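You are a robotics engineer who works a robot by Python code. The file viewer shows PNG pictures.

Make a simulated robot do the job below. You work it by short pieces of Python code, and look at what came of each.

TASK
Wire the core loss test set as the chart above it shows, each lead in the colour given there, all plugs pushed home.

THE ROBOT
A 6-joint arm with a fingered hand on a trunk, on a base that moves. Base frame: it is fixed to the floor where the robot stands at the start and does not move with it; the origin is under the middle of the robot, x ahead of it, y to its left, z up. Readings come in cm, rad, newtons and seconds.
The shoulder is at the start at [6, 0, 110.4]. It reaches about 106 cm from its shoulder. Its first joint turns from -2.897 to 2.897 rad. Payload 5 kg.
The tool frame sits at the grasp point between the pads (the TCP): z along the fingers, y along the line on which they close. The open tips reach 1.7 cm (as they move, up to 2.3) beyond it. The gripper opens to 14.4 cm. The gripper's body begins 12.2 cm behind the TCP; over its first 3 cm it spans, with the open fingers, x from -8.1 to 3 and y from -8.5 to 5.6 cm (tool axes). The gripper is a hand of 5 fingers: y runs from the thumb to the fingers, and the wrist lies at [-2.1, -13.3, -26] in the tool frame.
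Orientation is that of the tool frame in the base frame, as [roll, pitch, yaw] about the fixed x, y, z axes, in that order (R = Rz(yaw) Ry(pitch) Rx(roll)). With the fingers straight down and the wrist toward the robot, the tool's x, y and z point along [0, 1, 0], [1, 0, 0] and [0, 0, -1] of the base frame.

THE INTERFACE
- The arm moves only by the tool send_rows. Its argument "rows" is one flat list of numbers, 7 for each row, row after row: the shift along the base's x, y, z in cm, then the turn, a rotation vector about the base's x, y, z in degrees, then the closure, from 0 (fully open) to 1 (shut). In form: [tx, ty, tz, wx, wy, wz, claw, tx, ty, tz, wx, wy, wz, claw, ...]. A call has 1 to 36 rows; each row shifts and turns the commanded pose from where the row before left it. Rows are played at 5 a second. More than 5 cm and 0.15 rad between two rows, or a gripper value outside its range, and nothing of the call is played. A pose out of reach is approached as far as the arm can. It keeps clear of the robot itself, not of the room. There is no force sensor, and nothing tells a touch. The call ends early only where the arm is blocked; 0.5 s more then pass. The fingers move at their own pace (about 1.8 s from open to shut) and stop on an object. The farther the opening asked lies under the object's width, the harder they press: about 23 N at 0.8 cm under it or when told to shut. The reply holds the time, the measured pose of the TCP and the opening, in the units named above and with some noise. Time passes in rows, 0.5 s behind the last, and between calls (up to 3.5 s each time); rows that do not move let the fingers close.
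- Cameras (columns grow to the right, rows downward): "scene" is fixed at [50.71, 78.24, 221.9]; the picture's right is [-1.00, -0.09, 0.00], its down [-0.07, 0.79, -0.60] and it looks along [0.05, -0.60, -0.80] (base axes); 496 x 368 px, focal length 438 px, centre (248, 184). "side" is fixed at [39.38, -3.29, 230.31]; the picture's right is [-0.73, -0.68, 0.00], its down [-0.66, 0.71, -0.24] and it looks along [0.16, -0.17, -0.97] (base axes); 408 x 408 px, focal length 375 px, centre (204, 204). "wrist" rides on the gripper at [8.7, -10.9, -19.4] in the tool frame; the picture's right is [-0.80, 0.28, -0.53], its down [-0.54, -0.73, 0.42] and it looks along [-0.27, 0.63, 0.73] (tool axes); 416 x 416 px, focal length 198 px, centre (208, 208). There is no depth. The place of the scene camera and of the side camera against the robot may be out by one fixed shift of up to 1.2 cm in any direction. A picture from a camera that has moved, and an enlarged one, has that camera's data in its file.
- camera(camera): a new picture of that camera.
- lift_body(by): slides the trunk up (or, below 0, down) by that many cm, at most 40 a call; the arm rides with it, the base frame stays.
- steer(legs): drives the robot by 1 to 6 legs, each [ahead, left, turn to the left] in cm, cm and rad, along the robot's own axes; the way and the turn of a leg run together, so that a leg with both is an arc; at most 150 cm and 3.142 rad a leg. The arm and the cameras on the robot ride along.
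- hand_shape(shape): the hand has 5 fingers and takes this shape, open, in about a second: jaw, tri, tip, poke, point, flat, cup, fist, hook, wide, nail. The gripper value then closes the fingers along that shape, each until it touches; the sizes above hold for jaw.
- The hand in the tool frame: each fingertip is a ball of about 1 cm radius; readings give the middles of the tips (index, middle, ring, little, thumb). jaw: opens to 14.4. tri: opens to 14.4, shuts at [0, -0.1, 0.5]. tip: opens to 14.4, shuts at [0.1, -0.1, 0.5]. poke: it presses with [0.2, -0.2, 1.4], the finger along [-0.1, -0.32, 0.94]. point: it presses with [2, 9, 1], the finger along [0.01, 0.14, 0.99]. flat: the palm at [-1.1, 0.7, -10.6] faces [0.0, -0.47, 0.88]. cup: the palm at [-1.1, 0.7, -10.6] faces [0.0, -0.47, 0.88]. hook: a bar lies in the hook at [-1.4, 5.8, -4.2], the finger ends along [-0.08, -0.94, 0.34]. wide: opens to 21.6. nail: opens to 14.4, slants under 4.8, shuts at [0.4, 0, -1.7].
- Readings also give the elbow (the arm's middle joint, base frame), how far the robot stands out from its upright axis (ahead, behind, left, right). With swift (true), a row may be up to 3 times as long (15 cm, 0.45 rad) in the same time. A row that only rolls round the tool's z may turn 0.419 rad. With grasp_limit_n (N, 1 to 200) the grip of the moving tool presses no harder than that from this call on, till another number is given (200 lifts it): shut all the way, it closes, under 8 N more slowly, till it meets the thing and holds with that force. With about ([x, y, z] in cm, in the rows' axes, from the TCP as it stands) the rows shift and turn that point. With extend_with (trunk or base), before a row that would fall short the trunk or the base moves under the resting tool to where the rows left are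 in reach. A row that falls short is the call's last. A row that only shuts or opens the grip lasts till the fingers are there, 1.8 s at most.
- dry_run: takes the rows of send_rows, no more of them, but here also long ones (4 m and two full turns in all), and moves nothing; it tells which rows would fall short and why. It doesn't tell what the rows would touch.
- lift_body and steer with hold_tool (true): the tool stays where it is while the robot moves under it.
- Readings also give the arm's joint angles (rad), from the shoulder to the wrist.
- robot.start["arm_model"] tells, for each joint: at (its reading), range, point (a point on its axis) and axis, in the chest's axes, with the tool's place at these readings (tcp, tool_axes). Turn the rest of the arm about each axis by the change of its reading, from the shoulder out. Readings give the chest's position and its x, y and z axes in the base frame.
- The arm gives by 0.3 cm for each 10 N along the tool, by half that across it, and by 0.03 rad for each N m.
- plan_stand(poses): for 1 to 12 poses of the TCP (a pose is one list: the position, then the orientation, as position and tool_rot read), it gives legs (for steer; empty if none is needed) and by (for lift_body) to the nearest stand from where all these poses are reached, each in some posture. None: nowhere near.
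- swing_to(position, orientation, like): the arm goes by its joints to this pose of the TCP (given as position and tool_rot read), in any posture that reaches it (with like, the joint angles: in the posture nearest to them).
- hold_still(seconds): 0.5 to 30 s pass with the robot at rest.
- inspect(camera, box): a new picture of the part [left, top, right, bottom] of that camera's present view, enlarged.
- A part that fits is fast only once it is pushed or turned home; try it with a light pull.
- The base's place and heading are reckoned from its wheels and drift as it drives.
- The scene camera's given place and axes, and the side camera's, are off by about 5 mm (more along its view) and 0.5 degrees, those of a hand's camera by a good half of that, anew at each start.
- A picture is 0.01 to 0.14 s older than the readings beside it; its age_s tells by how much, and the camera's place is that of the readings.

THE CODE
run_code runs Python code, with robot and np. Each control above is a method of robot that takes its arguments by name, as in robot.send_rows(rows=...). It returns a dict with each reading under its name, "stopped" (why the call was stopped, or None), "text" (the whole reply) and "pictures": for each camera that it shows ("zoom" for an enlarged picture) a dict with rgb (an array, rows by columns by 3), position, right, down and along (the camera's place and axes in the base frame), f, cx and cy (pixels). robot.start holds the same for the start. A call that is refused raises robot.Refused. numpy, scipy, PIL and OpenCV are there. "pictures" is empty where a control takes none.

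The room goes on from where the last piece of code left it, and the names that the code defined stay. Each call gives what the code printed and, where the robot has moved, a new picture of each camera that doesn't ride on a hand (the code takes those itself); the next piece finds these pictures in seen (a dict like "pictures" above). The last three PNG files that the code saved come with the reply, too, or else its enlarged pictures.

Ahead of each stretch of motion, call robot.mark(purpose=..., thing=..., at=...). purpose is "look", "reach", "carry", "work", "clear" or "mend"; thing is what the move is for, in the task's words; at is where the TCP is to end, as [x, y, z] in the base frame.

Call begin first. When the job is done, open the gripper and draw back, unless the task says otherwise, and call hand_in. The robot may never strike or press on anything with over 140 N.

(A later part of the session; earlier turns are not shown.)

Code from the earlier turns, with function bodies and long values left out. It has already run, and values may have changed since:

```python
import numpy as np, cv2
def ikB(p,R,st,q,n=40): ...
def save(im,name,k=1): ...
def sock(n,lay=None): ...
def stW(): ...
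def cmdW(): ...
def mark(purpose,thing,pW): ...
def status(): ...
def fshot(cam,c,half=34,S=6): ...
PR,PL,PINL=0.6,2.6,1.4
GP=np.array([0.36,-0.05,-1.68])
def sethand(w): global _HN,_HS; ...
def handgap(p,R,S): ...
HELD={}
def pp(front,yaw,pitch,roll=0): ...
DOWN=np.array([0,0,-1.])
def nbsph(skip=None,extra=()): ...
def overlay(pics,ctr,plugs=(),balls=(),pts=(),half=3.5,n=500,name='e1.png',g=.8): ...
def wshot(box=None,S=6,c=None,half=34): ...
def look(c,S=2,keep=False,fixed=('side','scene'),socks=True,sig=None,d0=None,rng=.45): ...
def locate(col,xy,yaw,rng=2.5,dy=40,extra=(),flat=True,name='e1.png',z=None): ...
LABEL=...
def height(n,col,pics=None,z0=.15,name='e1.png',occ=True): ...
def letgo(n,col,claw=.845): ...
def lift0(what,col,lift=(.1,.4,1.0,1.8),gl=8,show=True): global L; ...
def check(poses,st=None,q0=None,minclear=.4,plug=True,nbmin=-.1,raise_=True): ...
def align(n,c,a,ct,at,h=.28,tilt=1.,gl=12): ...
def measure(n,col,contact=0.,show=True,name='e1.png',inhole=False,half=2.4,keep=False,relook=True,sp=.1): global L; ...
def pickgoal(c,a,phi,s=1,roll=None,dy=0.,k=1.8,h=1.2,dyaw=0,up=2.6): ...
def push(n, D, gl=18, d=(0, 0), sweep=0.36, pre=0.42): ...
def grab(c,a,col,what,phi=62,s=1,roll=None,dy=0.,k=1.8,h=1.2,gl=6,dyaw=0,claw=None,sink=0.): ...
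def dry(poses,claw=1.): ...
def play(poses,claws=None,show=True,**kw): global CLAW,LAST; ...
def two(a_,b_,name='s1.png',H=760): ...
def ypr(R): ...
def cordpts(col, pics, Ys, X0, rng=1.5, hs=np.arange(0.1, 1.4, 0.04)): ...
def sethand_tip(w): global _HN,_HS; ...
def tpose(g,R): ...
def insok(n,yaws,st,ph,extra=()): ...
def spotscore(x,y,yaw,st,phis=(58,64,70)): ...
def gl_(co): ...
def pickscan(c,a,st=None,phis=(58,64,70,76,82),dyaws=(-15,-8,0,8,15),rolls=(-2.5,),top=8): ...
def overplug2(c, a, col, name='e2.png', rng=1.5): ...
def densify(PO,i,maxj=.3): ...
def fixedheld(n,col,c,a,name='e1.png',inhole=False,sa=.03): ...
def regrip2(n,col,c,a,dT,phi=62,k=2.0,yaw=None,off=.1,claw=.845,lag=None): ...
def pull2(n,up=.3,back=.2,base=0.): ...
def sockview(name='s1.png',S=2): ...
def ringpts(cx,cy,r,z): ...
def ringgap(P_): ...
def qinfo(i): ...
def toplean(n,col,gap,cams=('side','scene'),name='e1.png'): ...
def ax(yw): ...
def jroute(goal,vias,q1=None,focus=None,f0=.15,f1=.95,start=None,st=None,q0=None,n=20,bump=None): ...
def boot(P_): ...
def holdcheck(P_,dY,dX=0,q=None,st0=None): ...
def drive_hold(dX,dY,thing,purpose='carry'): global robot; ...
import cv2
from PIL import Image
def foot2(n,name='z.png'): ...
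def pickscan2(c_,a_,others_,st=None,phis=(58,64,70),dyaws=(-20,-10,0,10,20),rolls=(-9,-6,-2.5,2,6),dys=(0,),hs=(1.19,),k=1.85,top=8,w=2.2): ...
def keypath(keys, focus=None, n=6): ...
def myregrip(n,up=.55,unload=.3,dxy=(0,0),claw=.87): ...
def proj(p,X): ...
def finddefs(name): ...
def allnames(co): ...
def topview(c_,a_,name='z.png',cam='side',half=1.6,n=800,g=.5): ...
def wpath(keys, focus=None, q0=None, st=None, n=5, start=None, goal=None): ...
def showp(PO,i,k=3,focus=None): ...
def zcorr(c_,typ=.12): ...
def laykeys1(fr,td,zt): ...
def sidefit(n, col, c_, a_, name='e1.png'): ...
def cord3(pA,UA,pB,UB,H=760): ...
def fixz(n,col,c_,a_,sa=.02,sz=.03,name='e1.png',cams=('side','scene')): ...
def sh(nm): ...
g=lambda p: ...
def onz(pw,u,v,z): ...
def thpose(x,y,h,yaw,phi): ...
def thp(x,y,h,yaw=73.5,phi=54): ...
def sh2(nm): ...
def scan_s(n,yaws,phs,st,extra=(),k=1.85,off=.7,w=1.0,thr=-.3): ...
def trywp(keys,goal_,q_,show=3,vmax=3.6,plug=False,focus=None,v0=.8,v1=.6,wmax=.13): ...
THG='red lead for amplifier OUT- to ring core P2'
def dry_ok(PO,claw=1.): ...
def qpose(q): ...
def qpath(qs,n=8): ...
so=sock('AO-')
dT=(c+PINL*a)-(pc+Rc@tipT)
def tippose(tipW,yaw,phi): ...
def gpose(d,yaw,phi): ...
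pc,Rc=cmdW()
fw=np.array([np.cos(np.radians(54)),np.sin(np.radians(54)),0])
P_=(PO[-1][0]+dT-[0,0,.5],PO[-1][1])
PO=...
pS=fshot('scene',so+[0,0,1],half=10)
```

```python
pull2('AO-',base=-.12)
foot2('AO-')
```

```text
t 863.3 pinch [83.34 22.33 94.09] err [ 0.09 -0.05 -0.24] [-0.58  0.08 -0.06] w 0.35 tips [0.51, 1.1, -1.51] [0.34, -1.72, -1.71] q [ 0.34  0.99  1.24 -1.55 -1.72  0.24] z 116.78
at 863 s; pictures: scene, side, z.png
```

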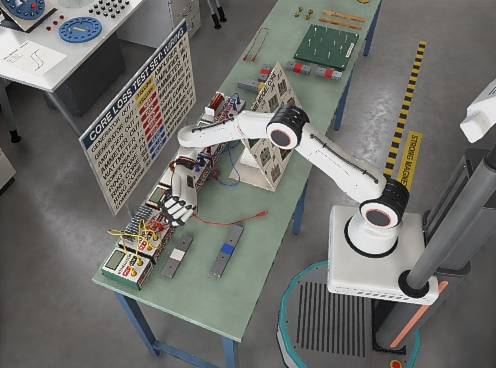

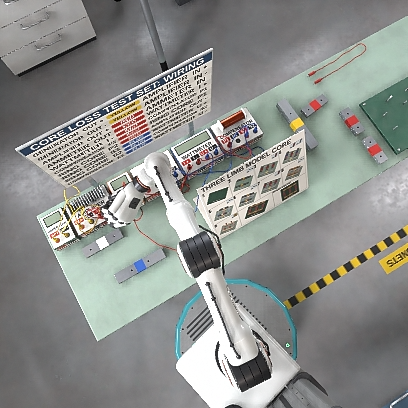

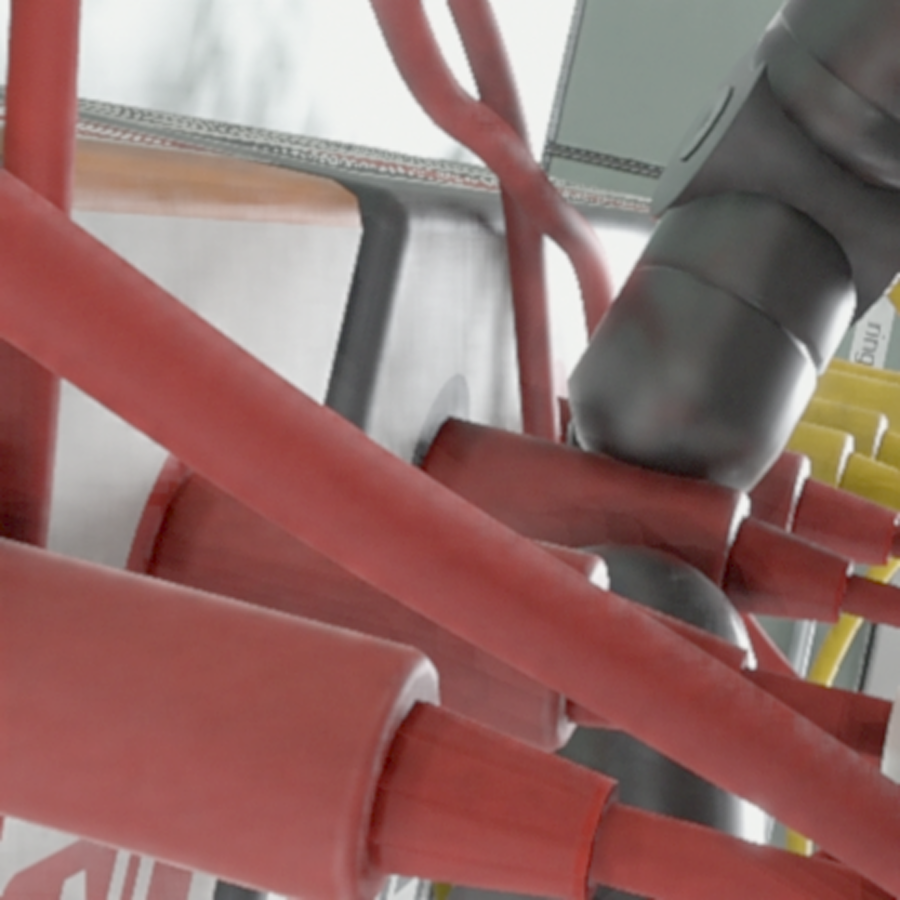

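```python
letgo('AO-','r')
cF,aF=locate('r',np.array([52.,1.8]),214,rng=3,name='e1.png');sethand(2.2)
o=pickscan2(cF,aF,[],phis=(54,58,62),dyaws=(0,5,10,15),rolls=(-2.5,1,4),top=8)
st=stW()
o=scan_s('RP2',range(125,170,5),(56,62,68),st,k=1.8)
for x in o[:12]:print(x[1:])
```

```text
plug c [53.83  4.19 86.68] yaw -135.8 pitch 0.1 n [0, 72] inl 72 tip sd [0.02 0.03 0.03] ang sd [0.53 0.56]
(np.float64(0.77), 62, 0, -2.5, 0, 1.19, '0.8 curl-bl', 'nb 9.00 -', 'lim 0.44 man 11', array([ 0.27,  0.86,  1.61, -2.42, -1.79,  1.39]))
(np.float64(0.68), 62, 15, -2.5, 0, 1.19, '0.9 curl-bl', 'nb 9.00 -', 'lim 0.31 man 11', array([ 0.18,  0.86,  1.63, -2.55, -1.79,  1.28]))
(np.float64(0.67), 62, 5, -2.5, 0, 1.19, '0.7 curl-bl', 'nb 9.00 -', 'lim 0.40 man 11', array([ 0.24,  0.86,  1.61, -2.46, -1.79,  1.36]))
(np.float64(0.66), 62, 10, -2.5, 0, 1.19, '0.8 curl-bl', 'nb 9.00 -', 'lim 0.36 man 11', array([ 0.21,  0.86,  1.62, -2.5 , -1.79,  1.32]))
(np.float64(0.54), 62, 15, 1, 0, 1.19, '0.8 curl-bl', 'nb 9.00 -', 'lim 0.26 man 11', array([ 0.17,  0.82,  1.67, -2.6 , -1.71,  1.28]))
(np.float64(0.5), 62, 0, 1, 0, 1.19, '0.6 curl-bl', 'nb 9.00 -', 'lim 0.39 man 11', array([ 0.25,  0.83,  1.65, -2.47, -1.71,  1.39]))
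(np.float64(0.46), 62, 10, 1, 0, 1.19, '0.7 curl-bl', 'nb 9.00 -', 'lim 0.31 man 11', array([ 0.2 ,  0.82,  1.66, -2.56, -1.71,  1.32]))
(np.float64(0.43), 62, 5, 1, 0, 1.19, '0.6 curl-bl', 'nb 9.00 -', 'lim 0.35 man 11', array([ 0.23,  0.83,  1.65, -2.51, -1.72,  1.35]))
(56, 140, 'nb 1.4 index', 'env 4.0 index-ring', 'lim 0.42 man 8', array([ 0.27,  0.55,  2.15,  0.08, -0.77, -0.93]))
(56, 135, 'nb 1.4 index', 'env 3.8 index-ring', 'lim 0.43 man 9', array([ 0.23,  0.55,  2.14,  0.27, -0.77, -1.02]))
(56, 130, 'nb 1.4 index', 'env 3.4 index-ring', 'lim 0.44 man 8', array([ 0.18,  0.56,  2.12,  0.47, -0.77, -1.12]))
(56, 145, 'nb 1.4 index', 'env 4.3 index-ring', 'lim 0.42 man 8', array([ 0.32,  0.55,  2.15, -0.11, -0.79, -0.83]))
(56, 125, 'nb 1.3 index', 'env 3.1 index-ring', 'lim 0.47 man 8', array([ 0.14,  0.57,  2.1 ,  0.66, -0.78, -1.21]))
(56, 150, 'nb 1.3 index', 'env 4.5 wrist-card', 'lim 0.43 man 8', array([ 0.37,  0.55,  2.14, -0.29, -0.81, -0.74]))
(62, 140, 'nb 1.2 index', 'env 3.8 palm-inst', 'lim 0.39 man 10', array([ 0.25,  0.59,  2.17,  0.21, -0.94, -1.  ]))
(62, 155, 'nb 1.2 thumb', 'env 3.4 wrist-card', 'lim 0.41 man 9', array([ 0.4 ,  0.59,  2.15, -0.31, -0.98, -0.78]))
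(62, 135, 'nb 1.2 index', 'env 3.6 palm-inst', 'lim 0.41 man 10', array([ 0.2 ,  0.59,  2.16,  0.39, -0.93, -1.07]))
(68, 155, 'nb 1.2 index', 'env 3.9 wrist-card', 'lim 0.39 man 10', array([ 0.4 ,  0.64,  2.17, -0.17, -1.14, -0.87]))
(56, 155, 'nb 1.1 thumb', 'env 2.8 wrist-card', 'lim 0.45 man 8', array([ 0.41,  0.56,  2.12, -0.47, -0.84, -0.65]))
(62, 145, 'nb 1.1 index', 'env 4.1 palm-inst', 'lim 0.39 man 10', array([ 0.3 ,  0.58,  2.17,  0.03, -0.95, -0.93]))
at 865 s; pictures: scene, side, e1.png
```

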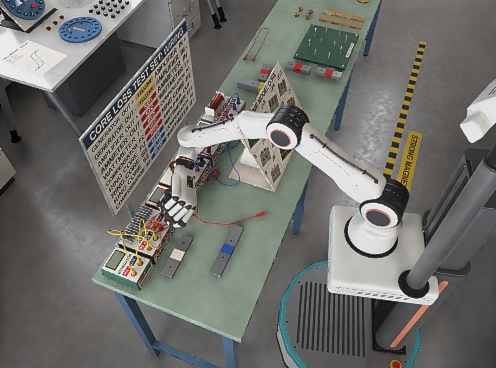

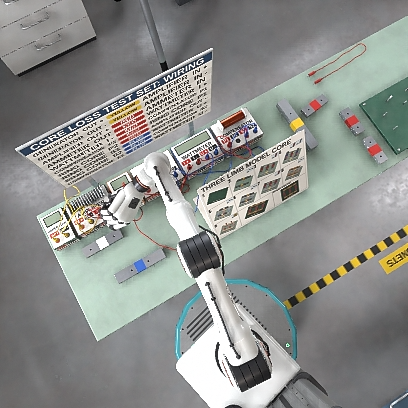

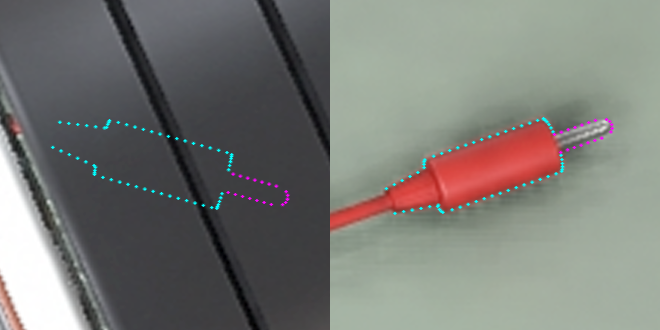

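```python
status();sethand(2.2)
o=pickscan2(cF,aF,[],phis=(60,63,66),dyaws=(0,4),rolls=(-5,-2.5),top=6)
goal=pickgoal(cF,aF,63,1,-2.5,0,1.9,1.19,0,up=2.8)[0];qg=[.27,.8,1.62,-2.42,-1.79,1.39]
g0=cmdW()[0]+cmdW()[1]@GP;gg_=goal[0]+goal[1]@GP;print(g0,gg_)
keys=[(g0+[-.5,-.7,3],None),(g0+[-2.5,-2,8.5],(-1.62,-1.75,.33)),([72,15,104],(-1.95,-1.8,.75)),([61,9,100],(-2.3,-1.82,1.22)),(gg_+[.8,.5,4],(-2.42,-1.8,1.38))]
PO,i=trywp(keys,goal,qg,show=2,vmax=3.2);dry_ok(PO)
```

```text
t 864.8 pinch [83.36 22.55 94.11] err [ 0.11  0.17 -0.14] [-0.52  0.16 -0.04] w 2.32 tips [0.39, 2.17, -1.57] [0.21, -2.18, -1.86] q [ 0.34  1.    1.24 -1.55 -1.72  0.24] z 116.79
(np.float64(0.97), 66, 0, -2.5, 0, 1.19, '1.0 cam-card', 'nb 9.00 -', 'lim 0.44 man 11', array([ 0.29,  0.83,  1.65, -2.42, -1.73,  1.3 ]))
(0.94, 66, 4, -2.5, 0, 1.19, '1.2 cam-card', 'nb 9.00 -', 'lim 0.41 man 11', array([ 0.27,  0.83,  1.65, -2.45, -1.74,  1.28]))
(np.float64(0.91), 63, 0, -2.5, 0, 1.19, '0.9 curl-bl', 'nb 9.00 -', 'lim 0.44 man 11', array([ 0.27,  0.86,  1.62, -2.42, -1.77,  1.37]))
(0.9, 63, 4, -5, 0, 1.19, '1.0 curl-bl', 'nb 9.00 -', 'lim 0.45 man 10', array([ 0.26,  0.88,  1.59, -2.42, -1.83,  1.34]))
(np.float64(0.82), 63, 4, -2.5, 0, 1.19, '0.9 curl-bl', 'nb 9.00 -', 'lim 0.41 man 11', array([ 0.25,  0.85,  1.62, -2.45, -1.78,  1.34]))
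(np.float64(0.58), 60, 0, -5, 0, 1.19, '0.6 curl-bl', 'nb 9.00 -', 'lim 0.48 man 10', array([ 0.27,  0.91,  1.56, -2.38, -1.87,  1.43]))
[83.24 22.37 94.24] [55.19  5.51 90.07]
n 18 lim 0.44 man 8.8 jump 0.12 clear 2.0 cam-card@17 seated 0.6 plug 9.0
[83. 22. 95.] (233, 76, 4) [ 0.35  0.96  1.28 -1.55 -1.72  0.23] 3.5 thumb-fins
[ 82.  21. 101.] (234, 75, 5) [ 0.36  0.83  1.36 -1.57 -1.73  0.27] 6.5 fore-card
[ 78.  19. 104.] (236, 64, 5) [ 0.36  0.7   1.41 -1.73 -1.77  0.47] 4.9 cam-card
[ 73.  16. 104.] (236, 50, 4) [ 0.34  0.61  1.47 -1.91 -1.8   0.7 ] 3.3 cam-card
[ 68.  13. 103.] (235, 36, 4) [ 0.31  0.54  1.54 -2.07 -1.81  0.91] 5.3 cam-card
[ 64.  11. 102.] (233, 21, 4) [ 0.27  0.53  1.61 -2.22 -1.82  1.11] 6.9 cam-card
[59.  8. 99.] (231, 8, 3) [ 0.25  0.56  1.67 -2.34 -1.82  1.28] 7.0 cam-card
[56.  6. 94.] (229, -1, 2) [ 0.25  0.66  1.7  -2.42 -1.8   1.38] 5.1 cam-card
[55.  6. 91.] (228, -5, -2) [ 0.27  0.77  1.65 -2.41 -1.82  1.4 ] 2.7 cam-card
every row is in reach
fingertips at the last pose, as now bent (base frame): [[54.8, -8.7, 90.0], [59.4, -9.6, 93.7], [61.9, -9.0, 93.7], [63.7, -8.3, 93.8], [56.8, -12.6, 90.0]]
at 865 s; pictures: scene, side
```

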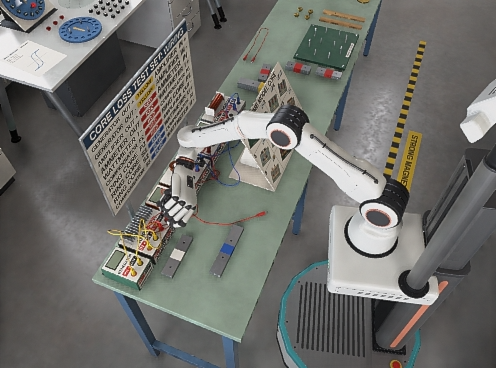

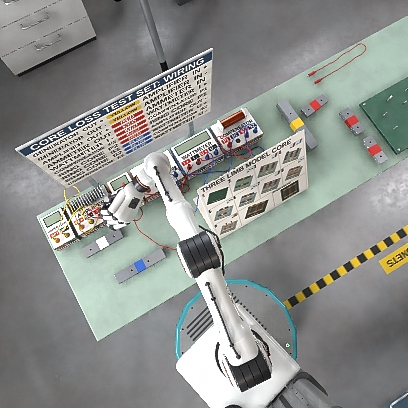

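```python
mark('clear','plug in '+LABEL['AO-'],PO[3][0]);play(PO[:4],.845,show=False)
mark('reach',THG,PO[-1][0]);play(PO[4:],.845)
c,a=overplug2(cF,aF,'r');sethand(2.2)
imh=height('AO-','r',name=None);save(imh,'e1.png')
ps=fshot('side',sock('MI')+[-4,0,1],half=60,S=6);pS=fshot('scene',sock('MI')+[-4,0,1],half=60,S=6);two(g(ps),g(pS),'s1.png',900)
```

```text
t 869.2 pinch [55.18  5.53 90.1 ] err [-0.02 -0.    0.04] [-0.49  0.17  0.21] w 2.32 tips [0.39, 2.17, -1.57] [0.21, -2.18, -1.86] q [ 0.27  0.8   1.63 -2.4  -1.83  1.41] z 116.79
plug c [54.05  3.95 86.68] yaw -136.2 pitch 0.3 n [40] inl 38 tip sd [0.02 0.02 0.03] ang sd [0.39 0.54]
offset [ 0.22 -0.24  0.  ] dyaw -0.4
AO- gap -0.03 sd 0.03 lean [0.65 0.8 ] n [47, 54]
at 869 s; pictures: scene, side, e2.png, e1.png, s1.png
```

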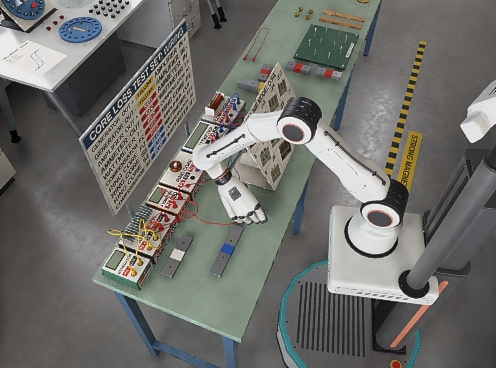

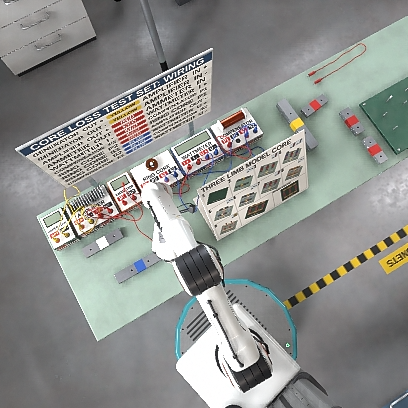

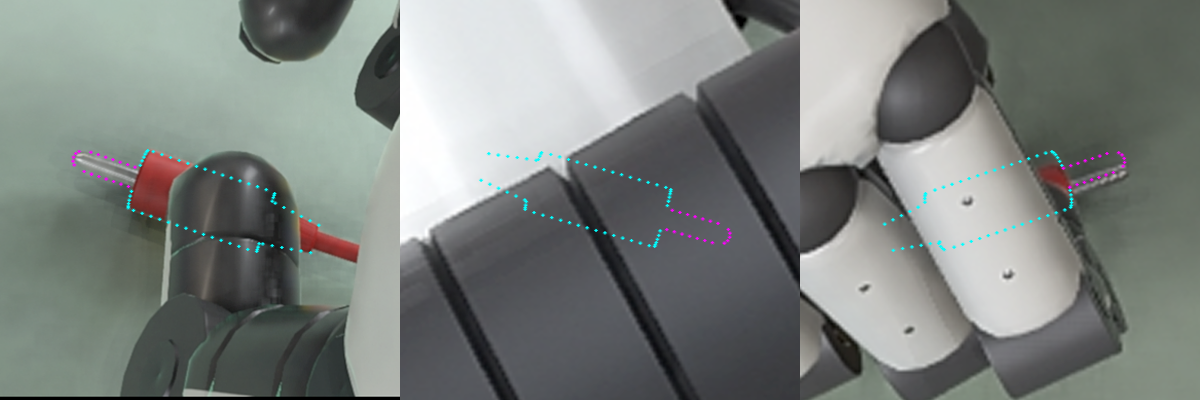

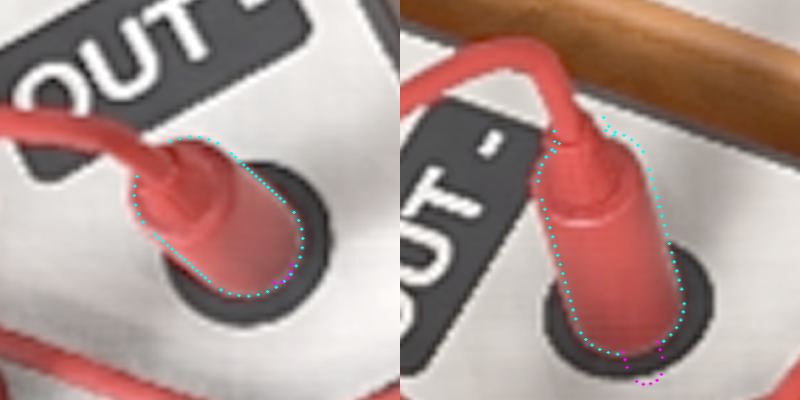

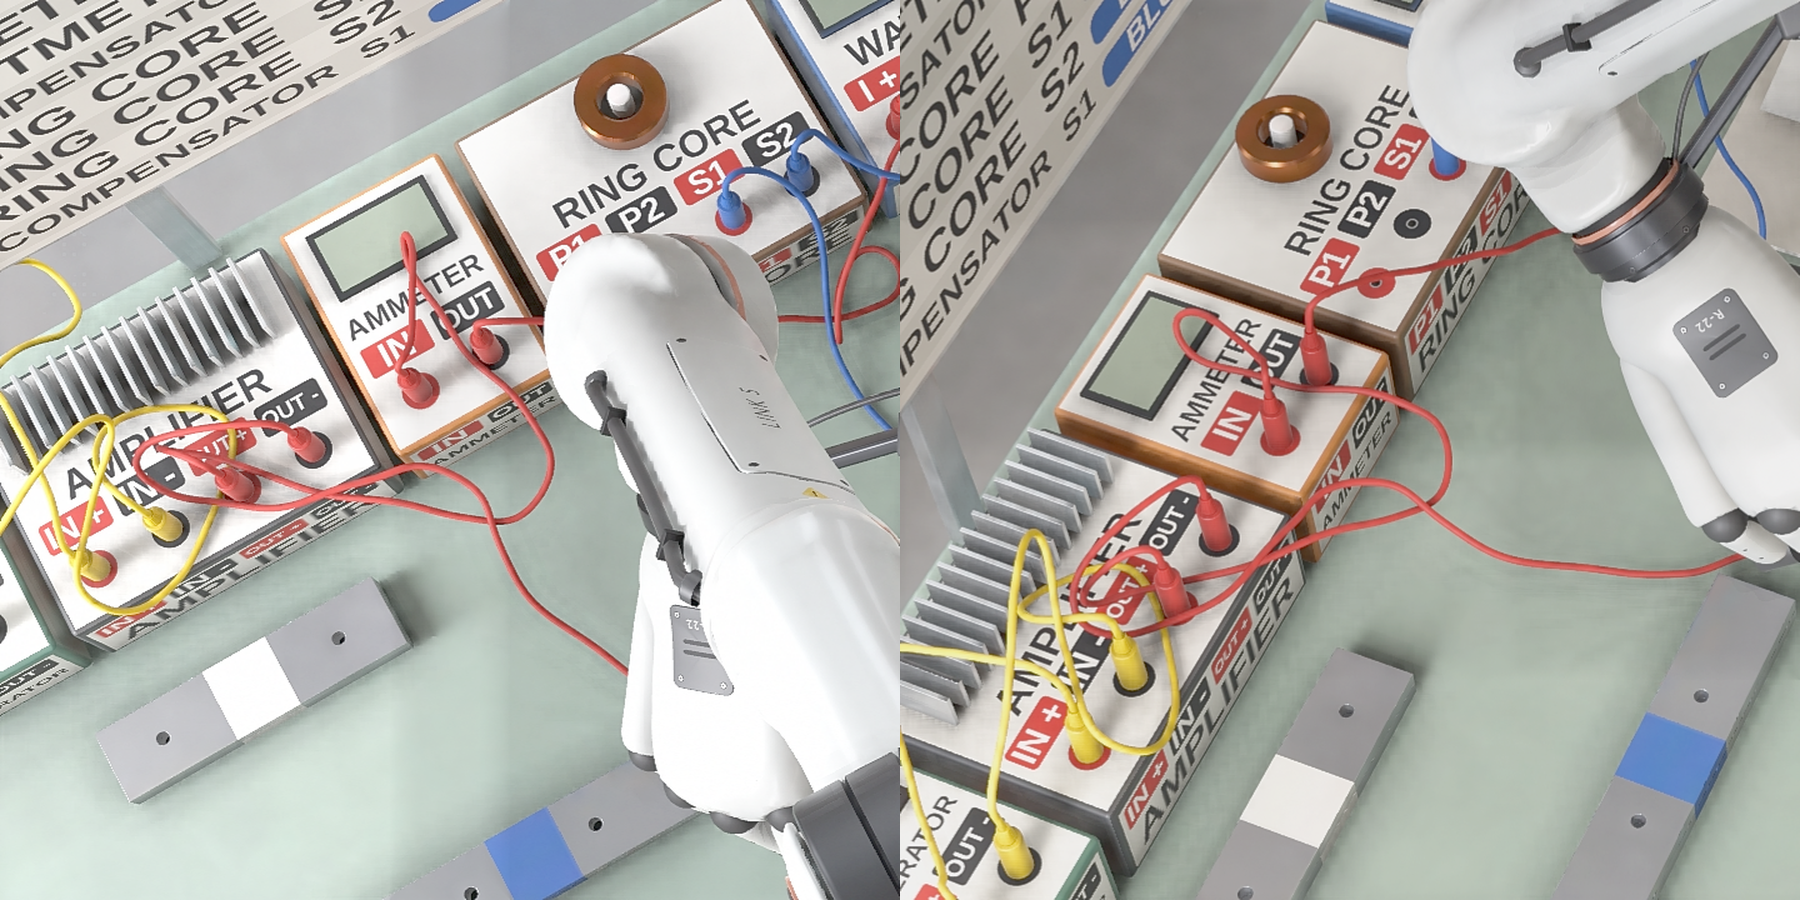

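```python
c2=zcorr(c,typ=.13);print(c2)
w_=grab(c2,a,'r',THG,phi=63,s=1,roll=-2.5,dy=0,k=1.95,h=1.19,gl=6,dyaw=2,claw=.845)
lift0(THG,'r')
```

```text
z shift 0.09
[54.09  3.92 86.77]
clear (np.float64(1.0), 'curl', 'bl', 2) lim 0.43
t 871.5 pinch [55.26  5.36 87.16] err [-0.23  0.08 -0.21] [ 0.02 -0.04  0.16] w 0.57 tips [0.46, 1.12, -1.5] [0.25, -1.62, -1.76] q [ 0.27  0.86  1.61 -2.44 -1.78  1.36] z 116.78
t 872.7 pinch [55.5   5.25 89.12] err [ 0.01 -0.03 -0.05] [-0.18  0.08  0.35] w 0.39 tips [0.49, 1.1, -1.53] [0.37, -1.45, -1.81] q [ 0.27  0.83  1.61 -2.42 -1.82  1.38] z 116.79
plug c [54.13  3.99 88.28] yaw -133.2 pitch 1.0 n [57, 0, 20] inl 69 tip sd [0.04 0.11 0.18] ang sd [0.56 0.92]
in hand: front [ 1.7  -0.17 -0.14] phi 62.0 side -1.0 grip at -1.90 offset [-0.34 -0.09  0.64]
at 873 s; pictures: scene, side, e1.png
```

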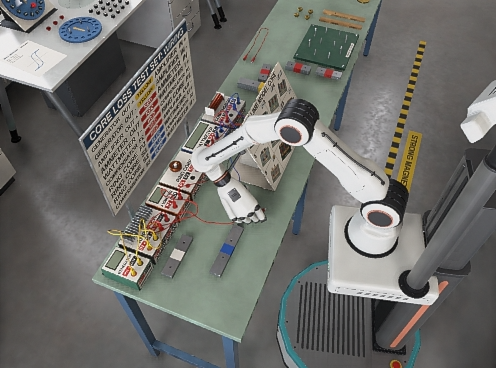

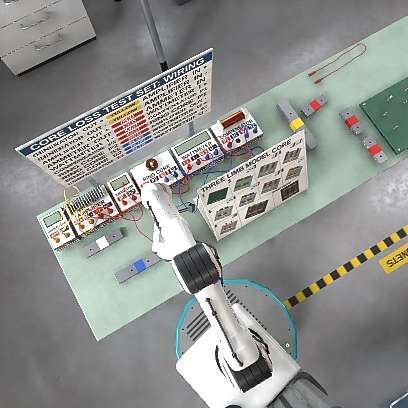

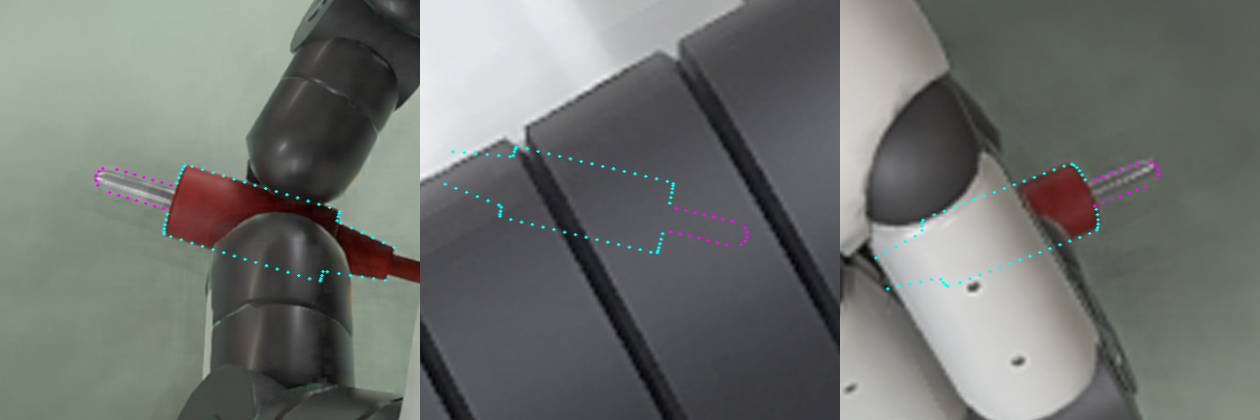

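```python
sethand(.6);so=sock('RP2');ctf=HELD['ct'].copy()
Pg=pp(so+[0,0,2.6],146,90);qg=ikB(*Pg,st,np.array([.3,.55,2.17,.03,-.95,-.93]))[0];print(np.round(qg,2))
for keys in ([([55,6,97],(-2.32,-1.8,1.3)),([60,11,104],(-1.85,-1.55,.85)),([68,12,106],(-1.05,-1.2,.05)),([77.5,7.5,103],(-.3,-1.0,-.65)),([82.6,3.4,98],(-.03,-.96,-.9))],
             [([55,7,97],(-2.3,-1.8,1.3)),([60,13,104],(-1.8,-1.5,.85)),([68,14,106],(-.95,-1.15,.0)),([77.5,8,103],(-.2,-1.0,-.72)),([82.6,3.4,98],(-.02,-.96,-.9))]):
    PO,i=trywp(keys,Pg,qg,show=2,vmax=2.8,plug=True,focus=ctf,v0=.7,v1=.5);dry(PO)
```

```text
[ 0.32  0.52  2.19 -0.03 -0.91 -0.89]
n 26 lim 0.09 man 8.7 jump 0.21 clear 2.2 cam-card@0 seated 2.3 plug 1.2
[54.  4. 90.] (227, 2, -2) [ 0.27  0.79  1.64 -2.41 -1.82  1.38] 2.2 cam-card
[55.  5. 94.] (226, 8, 0) [ 0.28  0.63  1.72 -2.37 -1.81  1.34] 5.4 cam-card
[56.  7. 99.] (221, 19, 1) [ 0.32  0.46  1.8  -2.26 -1.77  1.24] 8.9 wrist-card
[ 57.   9. 102.] (214, 32, -1) [ 0.4   0.34  1.88 -2.11 -1.69  1.1 ] 9.6 wrist-card
[ 59.  11. 103.] (206, 43, -4) [ 0.48  0.25  1.98 -1.94 -1.6   0.94] 10.2 wrist-card
[ 61.  11. 104.] (198, 53, -8) [ 0.56  0.18  2.1  -1.76 -1.5   0.76] 10.6 wrist-card
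[ 63.  12. 105.] (189, 62, -12) [ 0.62  0.12  2.24 -1.54 -1.4   0.54] 10.9 thumb-card
[ 66.  12. 106.] (180, 69, -14) [ 0.61  0.07  2.38 -1.26 -1.28  0.26] 11.1 thumb-card
[ 70.  12. 106.] (171, 76, -13) [ 0.52  0.08  2.47 -0.89 -1.15 -0.1 ] 11.2 thumb-card
[ 75.   9. 104.] (161, 81, -9) [ 0.41  0.16  2.46 -0.5  -1.04 -0.47] 10.2 thumb-card
[ 79.   6. 102.] (153, 84, -5) [ 0.34  0.29  2.37 -0.21 -0.99 -0.73] 8.8 thumb-card
[82.  4. 99.] (148, 86, -1) [ 0.31  0.42  2.27 -0.04 -0.97 -0.89] 7.8 wrist-card
[83.  3. 96.] (146, 89, 0) [ 0.32  0.5   2.2  -0.03 -0.92 -0.89] 5.6 index-ring
every row is in reach
fingertips at the last pose, as now bent (base frame): [[82.2, -20.9, 96.3], [78.1, -18.1, 100.8], [77.8, -18.6, 103.4], [77.8, -18.7, 105.1], [80.1, -22.4, 96.6]]
n 27 lim 0.06 man 8.6 jump 0.22 clear 2.2 cam-card@0 seated 2.3 plug 1.2
[54.  4. 90.] (227, 2, -2) [ 0.26  0.79  1.64 -2.41 -1.82  1.38] 2.2 cam-card
[55.  6. 94.] (226, 8, 0) [ 0.27  0.63  1.71 -2.36 -1.81  1.34] 5.4 cam-card
[55.  8. 99.] (222, 18, 0) [ 0.3   0.47  1.79 -2.25 -1.78  1.26] 9.4 wrist-card
[ 57.  10. 101.] (214, 30, -2) [ 0.37  0.35  1.88 -2.1  -1.68  1.13] 10.2 wrist-card
[ 59.  12. 103.] (205, 41, -5) [ 0.44  0.25  1.99 -1.94 -1.58  0.98] 10.8 wrist-card
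[ 60.  13. 104.] (197, 51, -9) [ 0.52  0.18  2.11 -1.76 -1.48  0.81] 11.2 wrist-card
[ 62.  14. 105.] (188, 59, -13) [ 0.57  0.12  2.25 -1.54 -1.38  0.6 ] 12.2 wrist-card
[ 65.  14. 106.] (180, 66, -15) [ 0.57  0.06  2.39 -1.27 -1.26  0.32] 13.0 thumb-card
[ 69.  14. 106.] (172, 73, -14) [ 0.48  0.04  2.5  -0.9  -1.14 -0.05] 13.4 thumb-card
[ 73.  12. 105.] (163, 79, -10) [ 0.37  0.12  2.5  -0.49 -1.05 -0.44] 12.2 thumb-card
[ 77.   8. 103.] (155, 83, -6) [ 0.32  0.23  2.42 -0.21 -1.   -0.71] 10.1 thumb-card
[ 81.   5. 101.] (149, 85, -2) [ 0.31  0.36  2.32 -0.06 -0.98 -0.86] 8.4 thumb-card
[83.  3. 97.] (147, 87, -1) [ 0.31  0.47  2.23 -0.02 -0.94 -0.9 ] 6.7 index-ring
[83.  3. 95.] (146, 90, 0) [ 0.32  0.52  2.19 -0.03 -0.91 -0.89] 5.1 index-ring
every row is in reach
fingertips at the last pose, as now bent (base frame): [[82.2, -20.9, 96.3], [78.1, -18.1, 100.8], [77.9, -18.6, 103.4], [77.8, -18.7, 105.1], [80.1, -22.4, 96.6]]
at 873 s; pictures: scene, side
```

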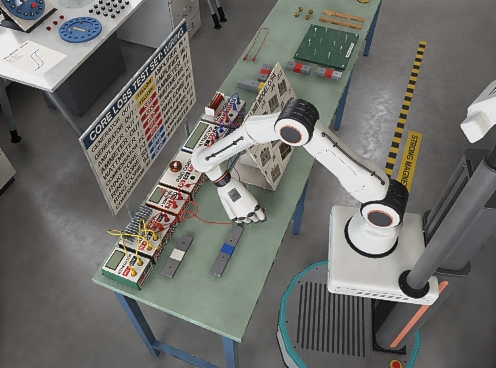

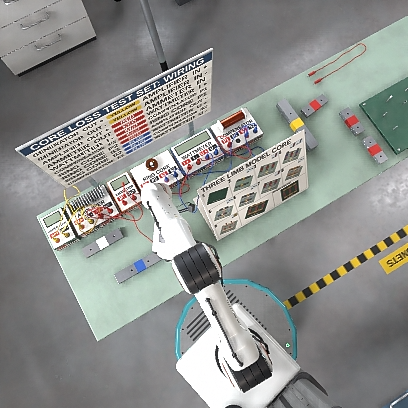

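```python
keys=[([55.5,5,95.5],(-2.33,-1.8,1.3)),([62,7.5,101.5],(-1.9,-1.58,.85)),([70,7.5,103],(-1.1,-1.22,.08)),([78,5,101],(-.35,-1.0,-.62)),([82.6,3.2,97.5],(-.05,-.95,-.88))]
PO,i=trywp(keys,Pg,qg,show=0,vmax=2.8,plug=True,focus=ctf,v0=.7,v1=.5);assert i['clear'][0]>2 and i['lim']>.15;dry_ok(PO)
mark('carry',THG,PO[-1][0]);play(PO,1.0,grasp_limit_n=10)
r_=measure('RP2','r',half=3.5)
ps=fshot('side',so+[-3,4,1],half=50,S=6);pS=fshot('scene',so+[-3,4,1],half=50,S=6);two(g(ps),g(pS),'s1.png',900)
pW=wshot(c=so+[0,0,1.5],half=60,S=6);Image.fromarray(cv2.resize(g(pW),(900,900),interpolation=cv2.INTER_CUBIC)).save('z.png')
```

```text
n 24 lim 0.16 man 8.8 jump 0.22 clear 2.1 cam-card@0 seated 2.3 plug 1.2
every row is in reach
fingertips at the last pose, as now bent (base frame): [[82.3, -20.9, 96.3], [78.1, -18.1, 100.8], [77.9, -18.6, 103.4], [77.8, -18.7, 105.1], [80.1, -22.4, 96.6]]
t 878.0 pinch [82.62  3.45 96.49] err [-0.16  0.06 -0.13] [-0.18  0.17 -0.26] w 0.2 tips [0.49, 1.1, -1.53] [0.32, -1.51, -1.71] q [ 0.32  0.52  2.19 -0.03 -0.9  -0.9 ] z 116.79
sockets 2 / 2 dvW [-0.06  0.34 -0.03] [0.02 0.04 0.35] med 0.8
n [62, 14, 0] inl 64 dw [0.12 0.07 0.  ] | in hand [ 1.74 -0.2  -0.21] phi 63.9 side -1.3 moved tip [ 0.06 -0.03 -0.11] | tip-sock [-0.06  0.6   1.15] sd [0.09 0.02] gap 2.55 lean [ 1.75 -0.76]
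at 878 s; pictures: scene, side, e1.png, s1.png, z.png
```

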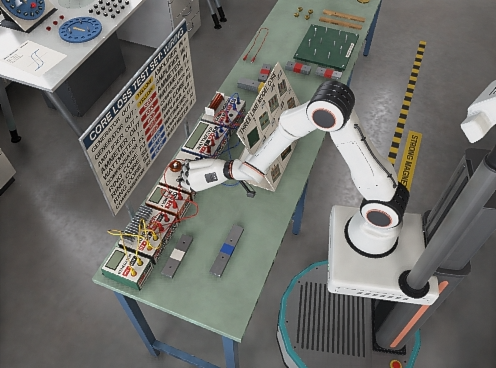

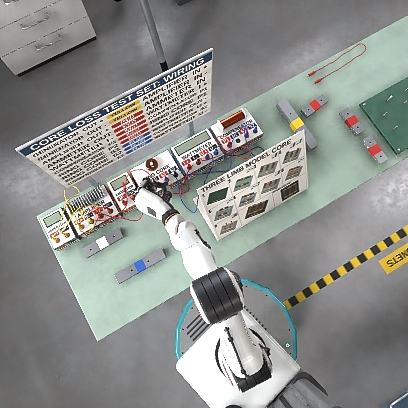

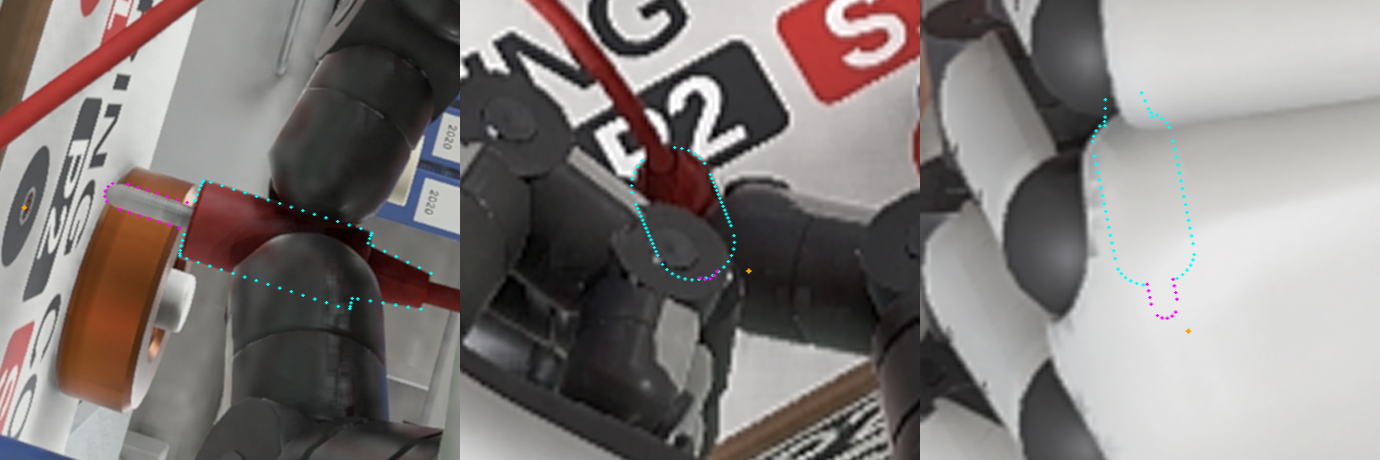

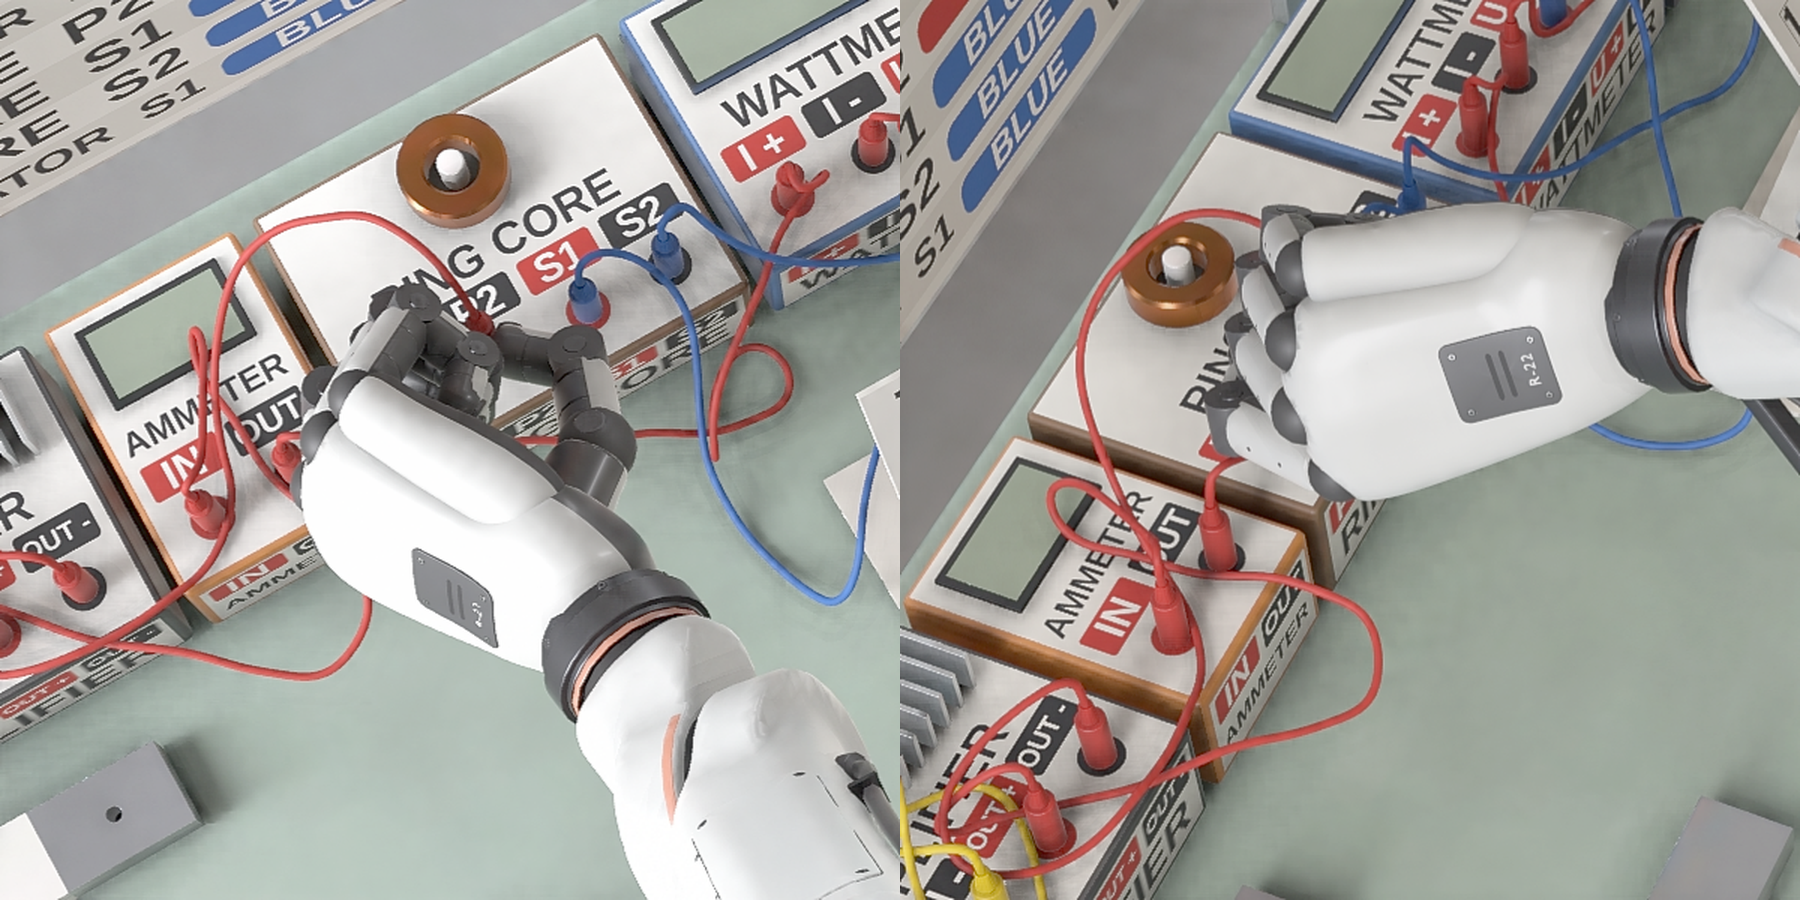

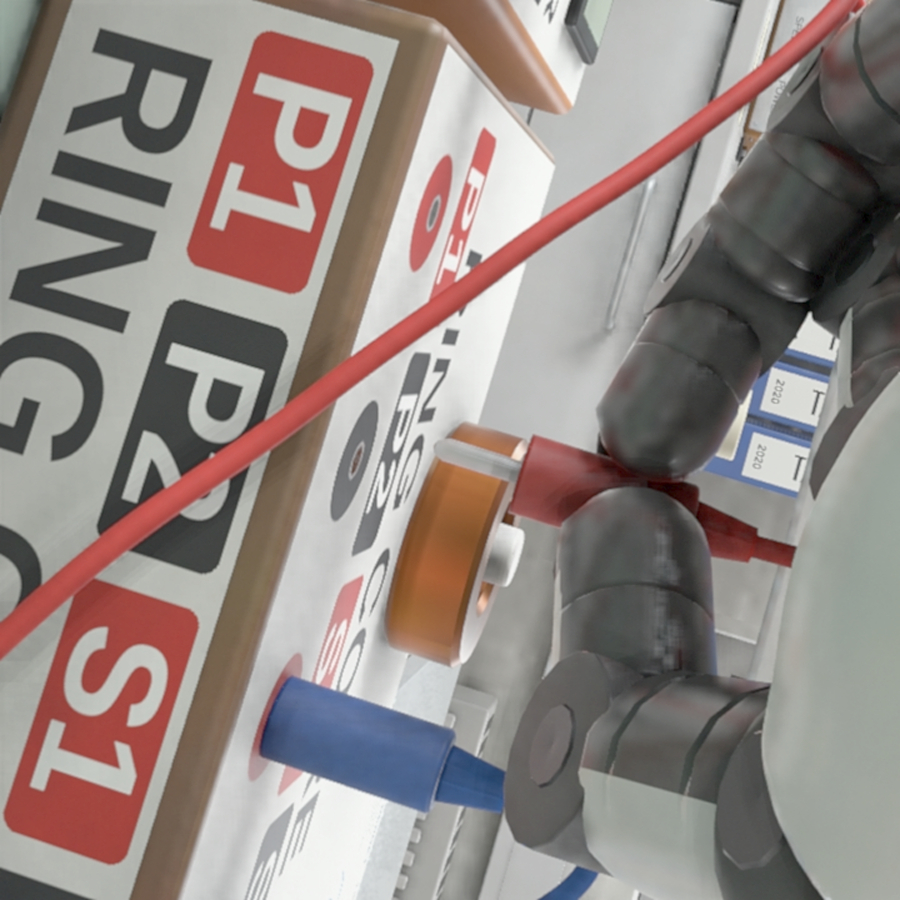

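```python
c,a,ct,at=r_
align('RP2',c,a,ct,at,h=.35,tilt=.7,gl=10)
r_=measure('RP2','r');c,a,ct,at=r_
foot2('RP2');topview(c,a,name='s1.png')
```

```text
n 3 lim 0.38 man 9.3 jump 0.02 clear 4.5 index-ring@2 seated 1.7 plug 9.0
t 878.9 pinch [82.79  2.9  95.79] err [ 0.03  0.08 -0.03] [ 0.16  0.4  -0.2 ] w 0.2 tips [0.49, 1.1, -1.53] [0.32, -1.51, -1.71] q [ 0.33  0.55  2.18 -0.02 -0.95 -0.89] z 116.79
sockets 0 / 2 dvW [-0.21 -0.06 -0.21] [ 0.12  0.21 -0.04] med 11.3
n [48, 0, 0] inl 39 dw [ 0. -0. -0.] | in hand [ 1.78 -0.24 -0.26] phi 63.6 side -1.4 moved tip [ 0.04 -0.04 -0.04] | tip-sock [-0.36 -0.63  0.07] sd [0.27 0.1 ] gap 1.47 lean [ 0.52 -0.  ]
px per mm X [-11.98 -20.66] Y [-21.94  12.1 ]
at 879 s; pictures: scene, side, e1.png, z.png, s1.png
```

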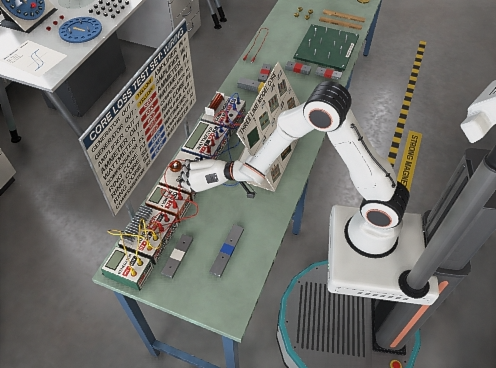

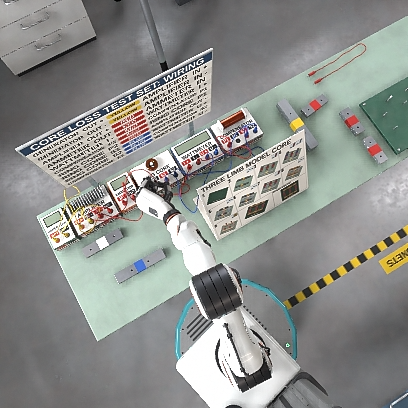

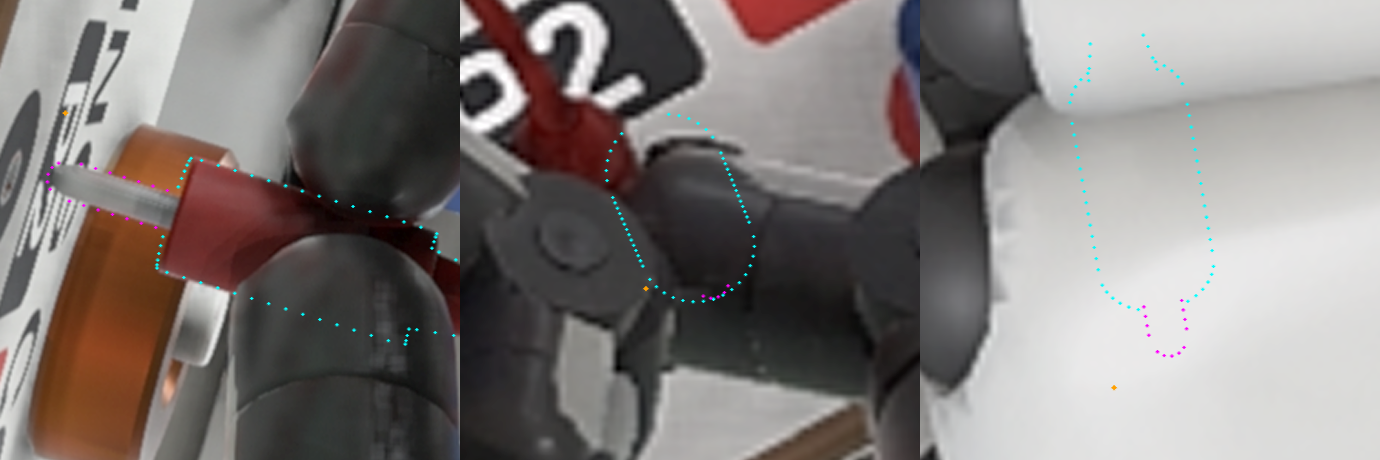

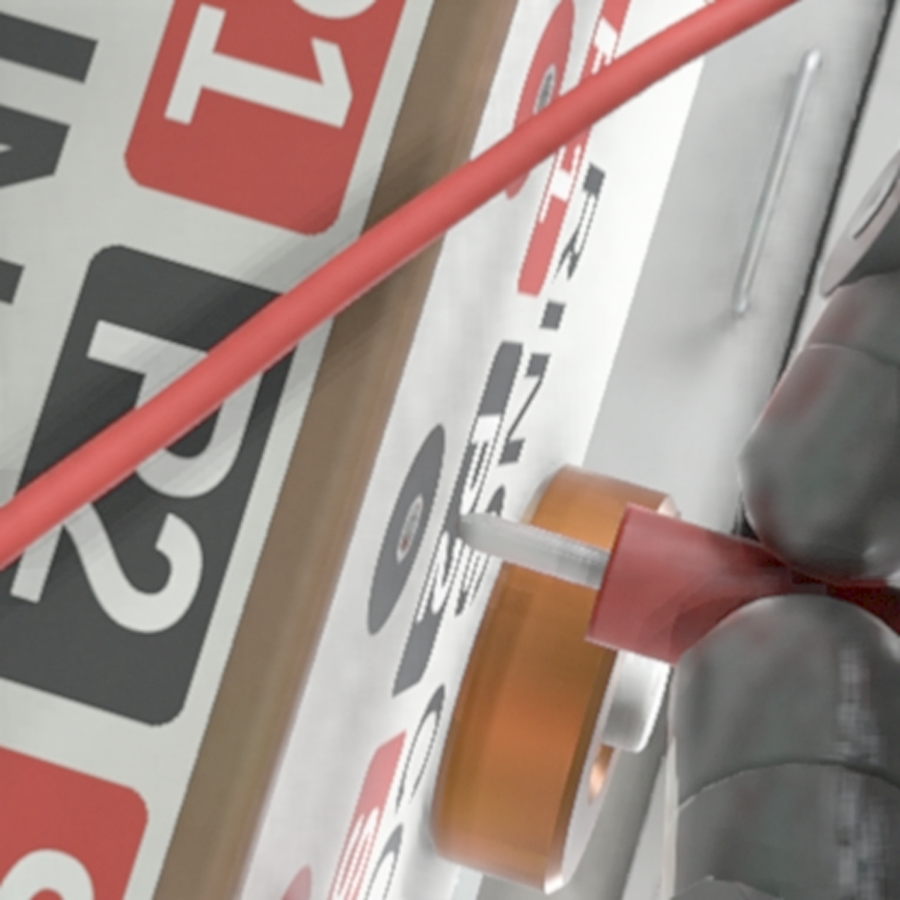

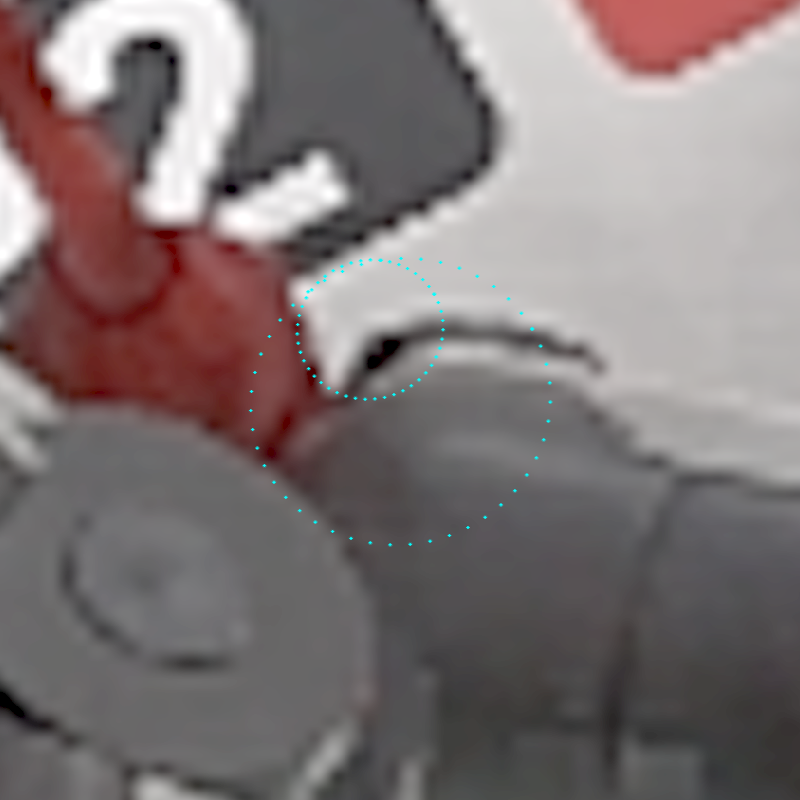

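```python
_look=look
def look(c,S=2,keep=False,fixed=('side','scene'),socks=True,sig=None,d0=None,rng=None):return _look(c,S,keep,fixed,socks,sig,d0,LOOKRNG if rng is None else rng)
LOOKRNG=.9
r_=measure('RP2','r');c,a,ct,at=r_
LOOKRNG=.45
a0=cmdW()[1]@HELD['at'];print('lean by hand',np.degrees(-a0[:2]))
c5,a5=sidefit('RP2','r',so+[.2,.18,.37]-PINL*a0,a0)
topview(c5,a5,name='s1.png')
```

```text
sockets 2 / 2 dvW [-0.09  0.56  0.02] [ 0.03 -0.05  0.41] med 0.8
n [48, 18, 0] inl 57 dw [0.3  0.01 0.01] | in hand [ 1.75 -0.21 -0.23] phi 64.6 side -1.8 moved tip [ 0.01 -0.02 -0.03] | tip-sock [0.13 0.18 0.44] sd [0.23 0.03] gap 1.84 lean [ 1.27 -0.26]
lean by hand [ 0.48 -0.23]
n [15] tip-sock [0.21 0.16 0.37]
px per mm X [-11.94 -20.65] Y [-21.96  12.1 ]
at 879 s; pictures: e1.png, s1.png
```

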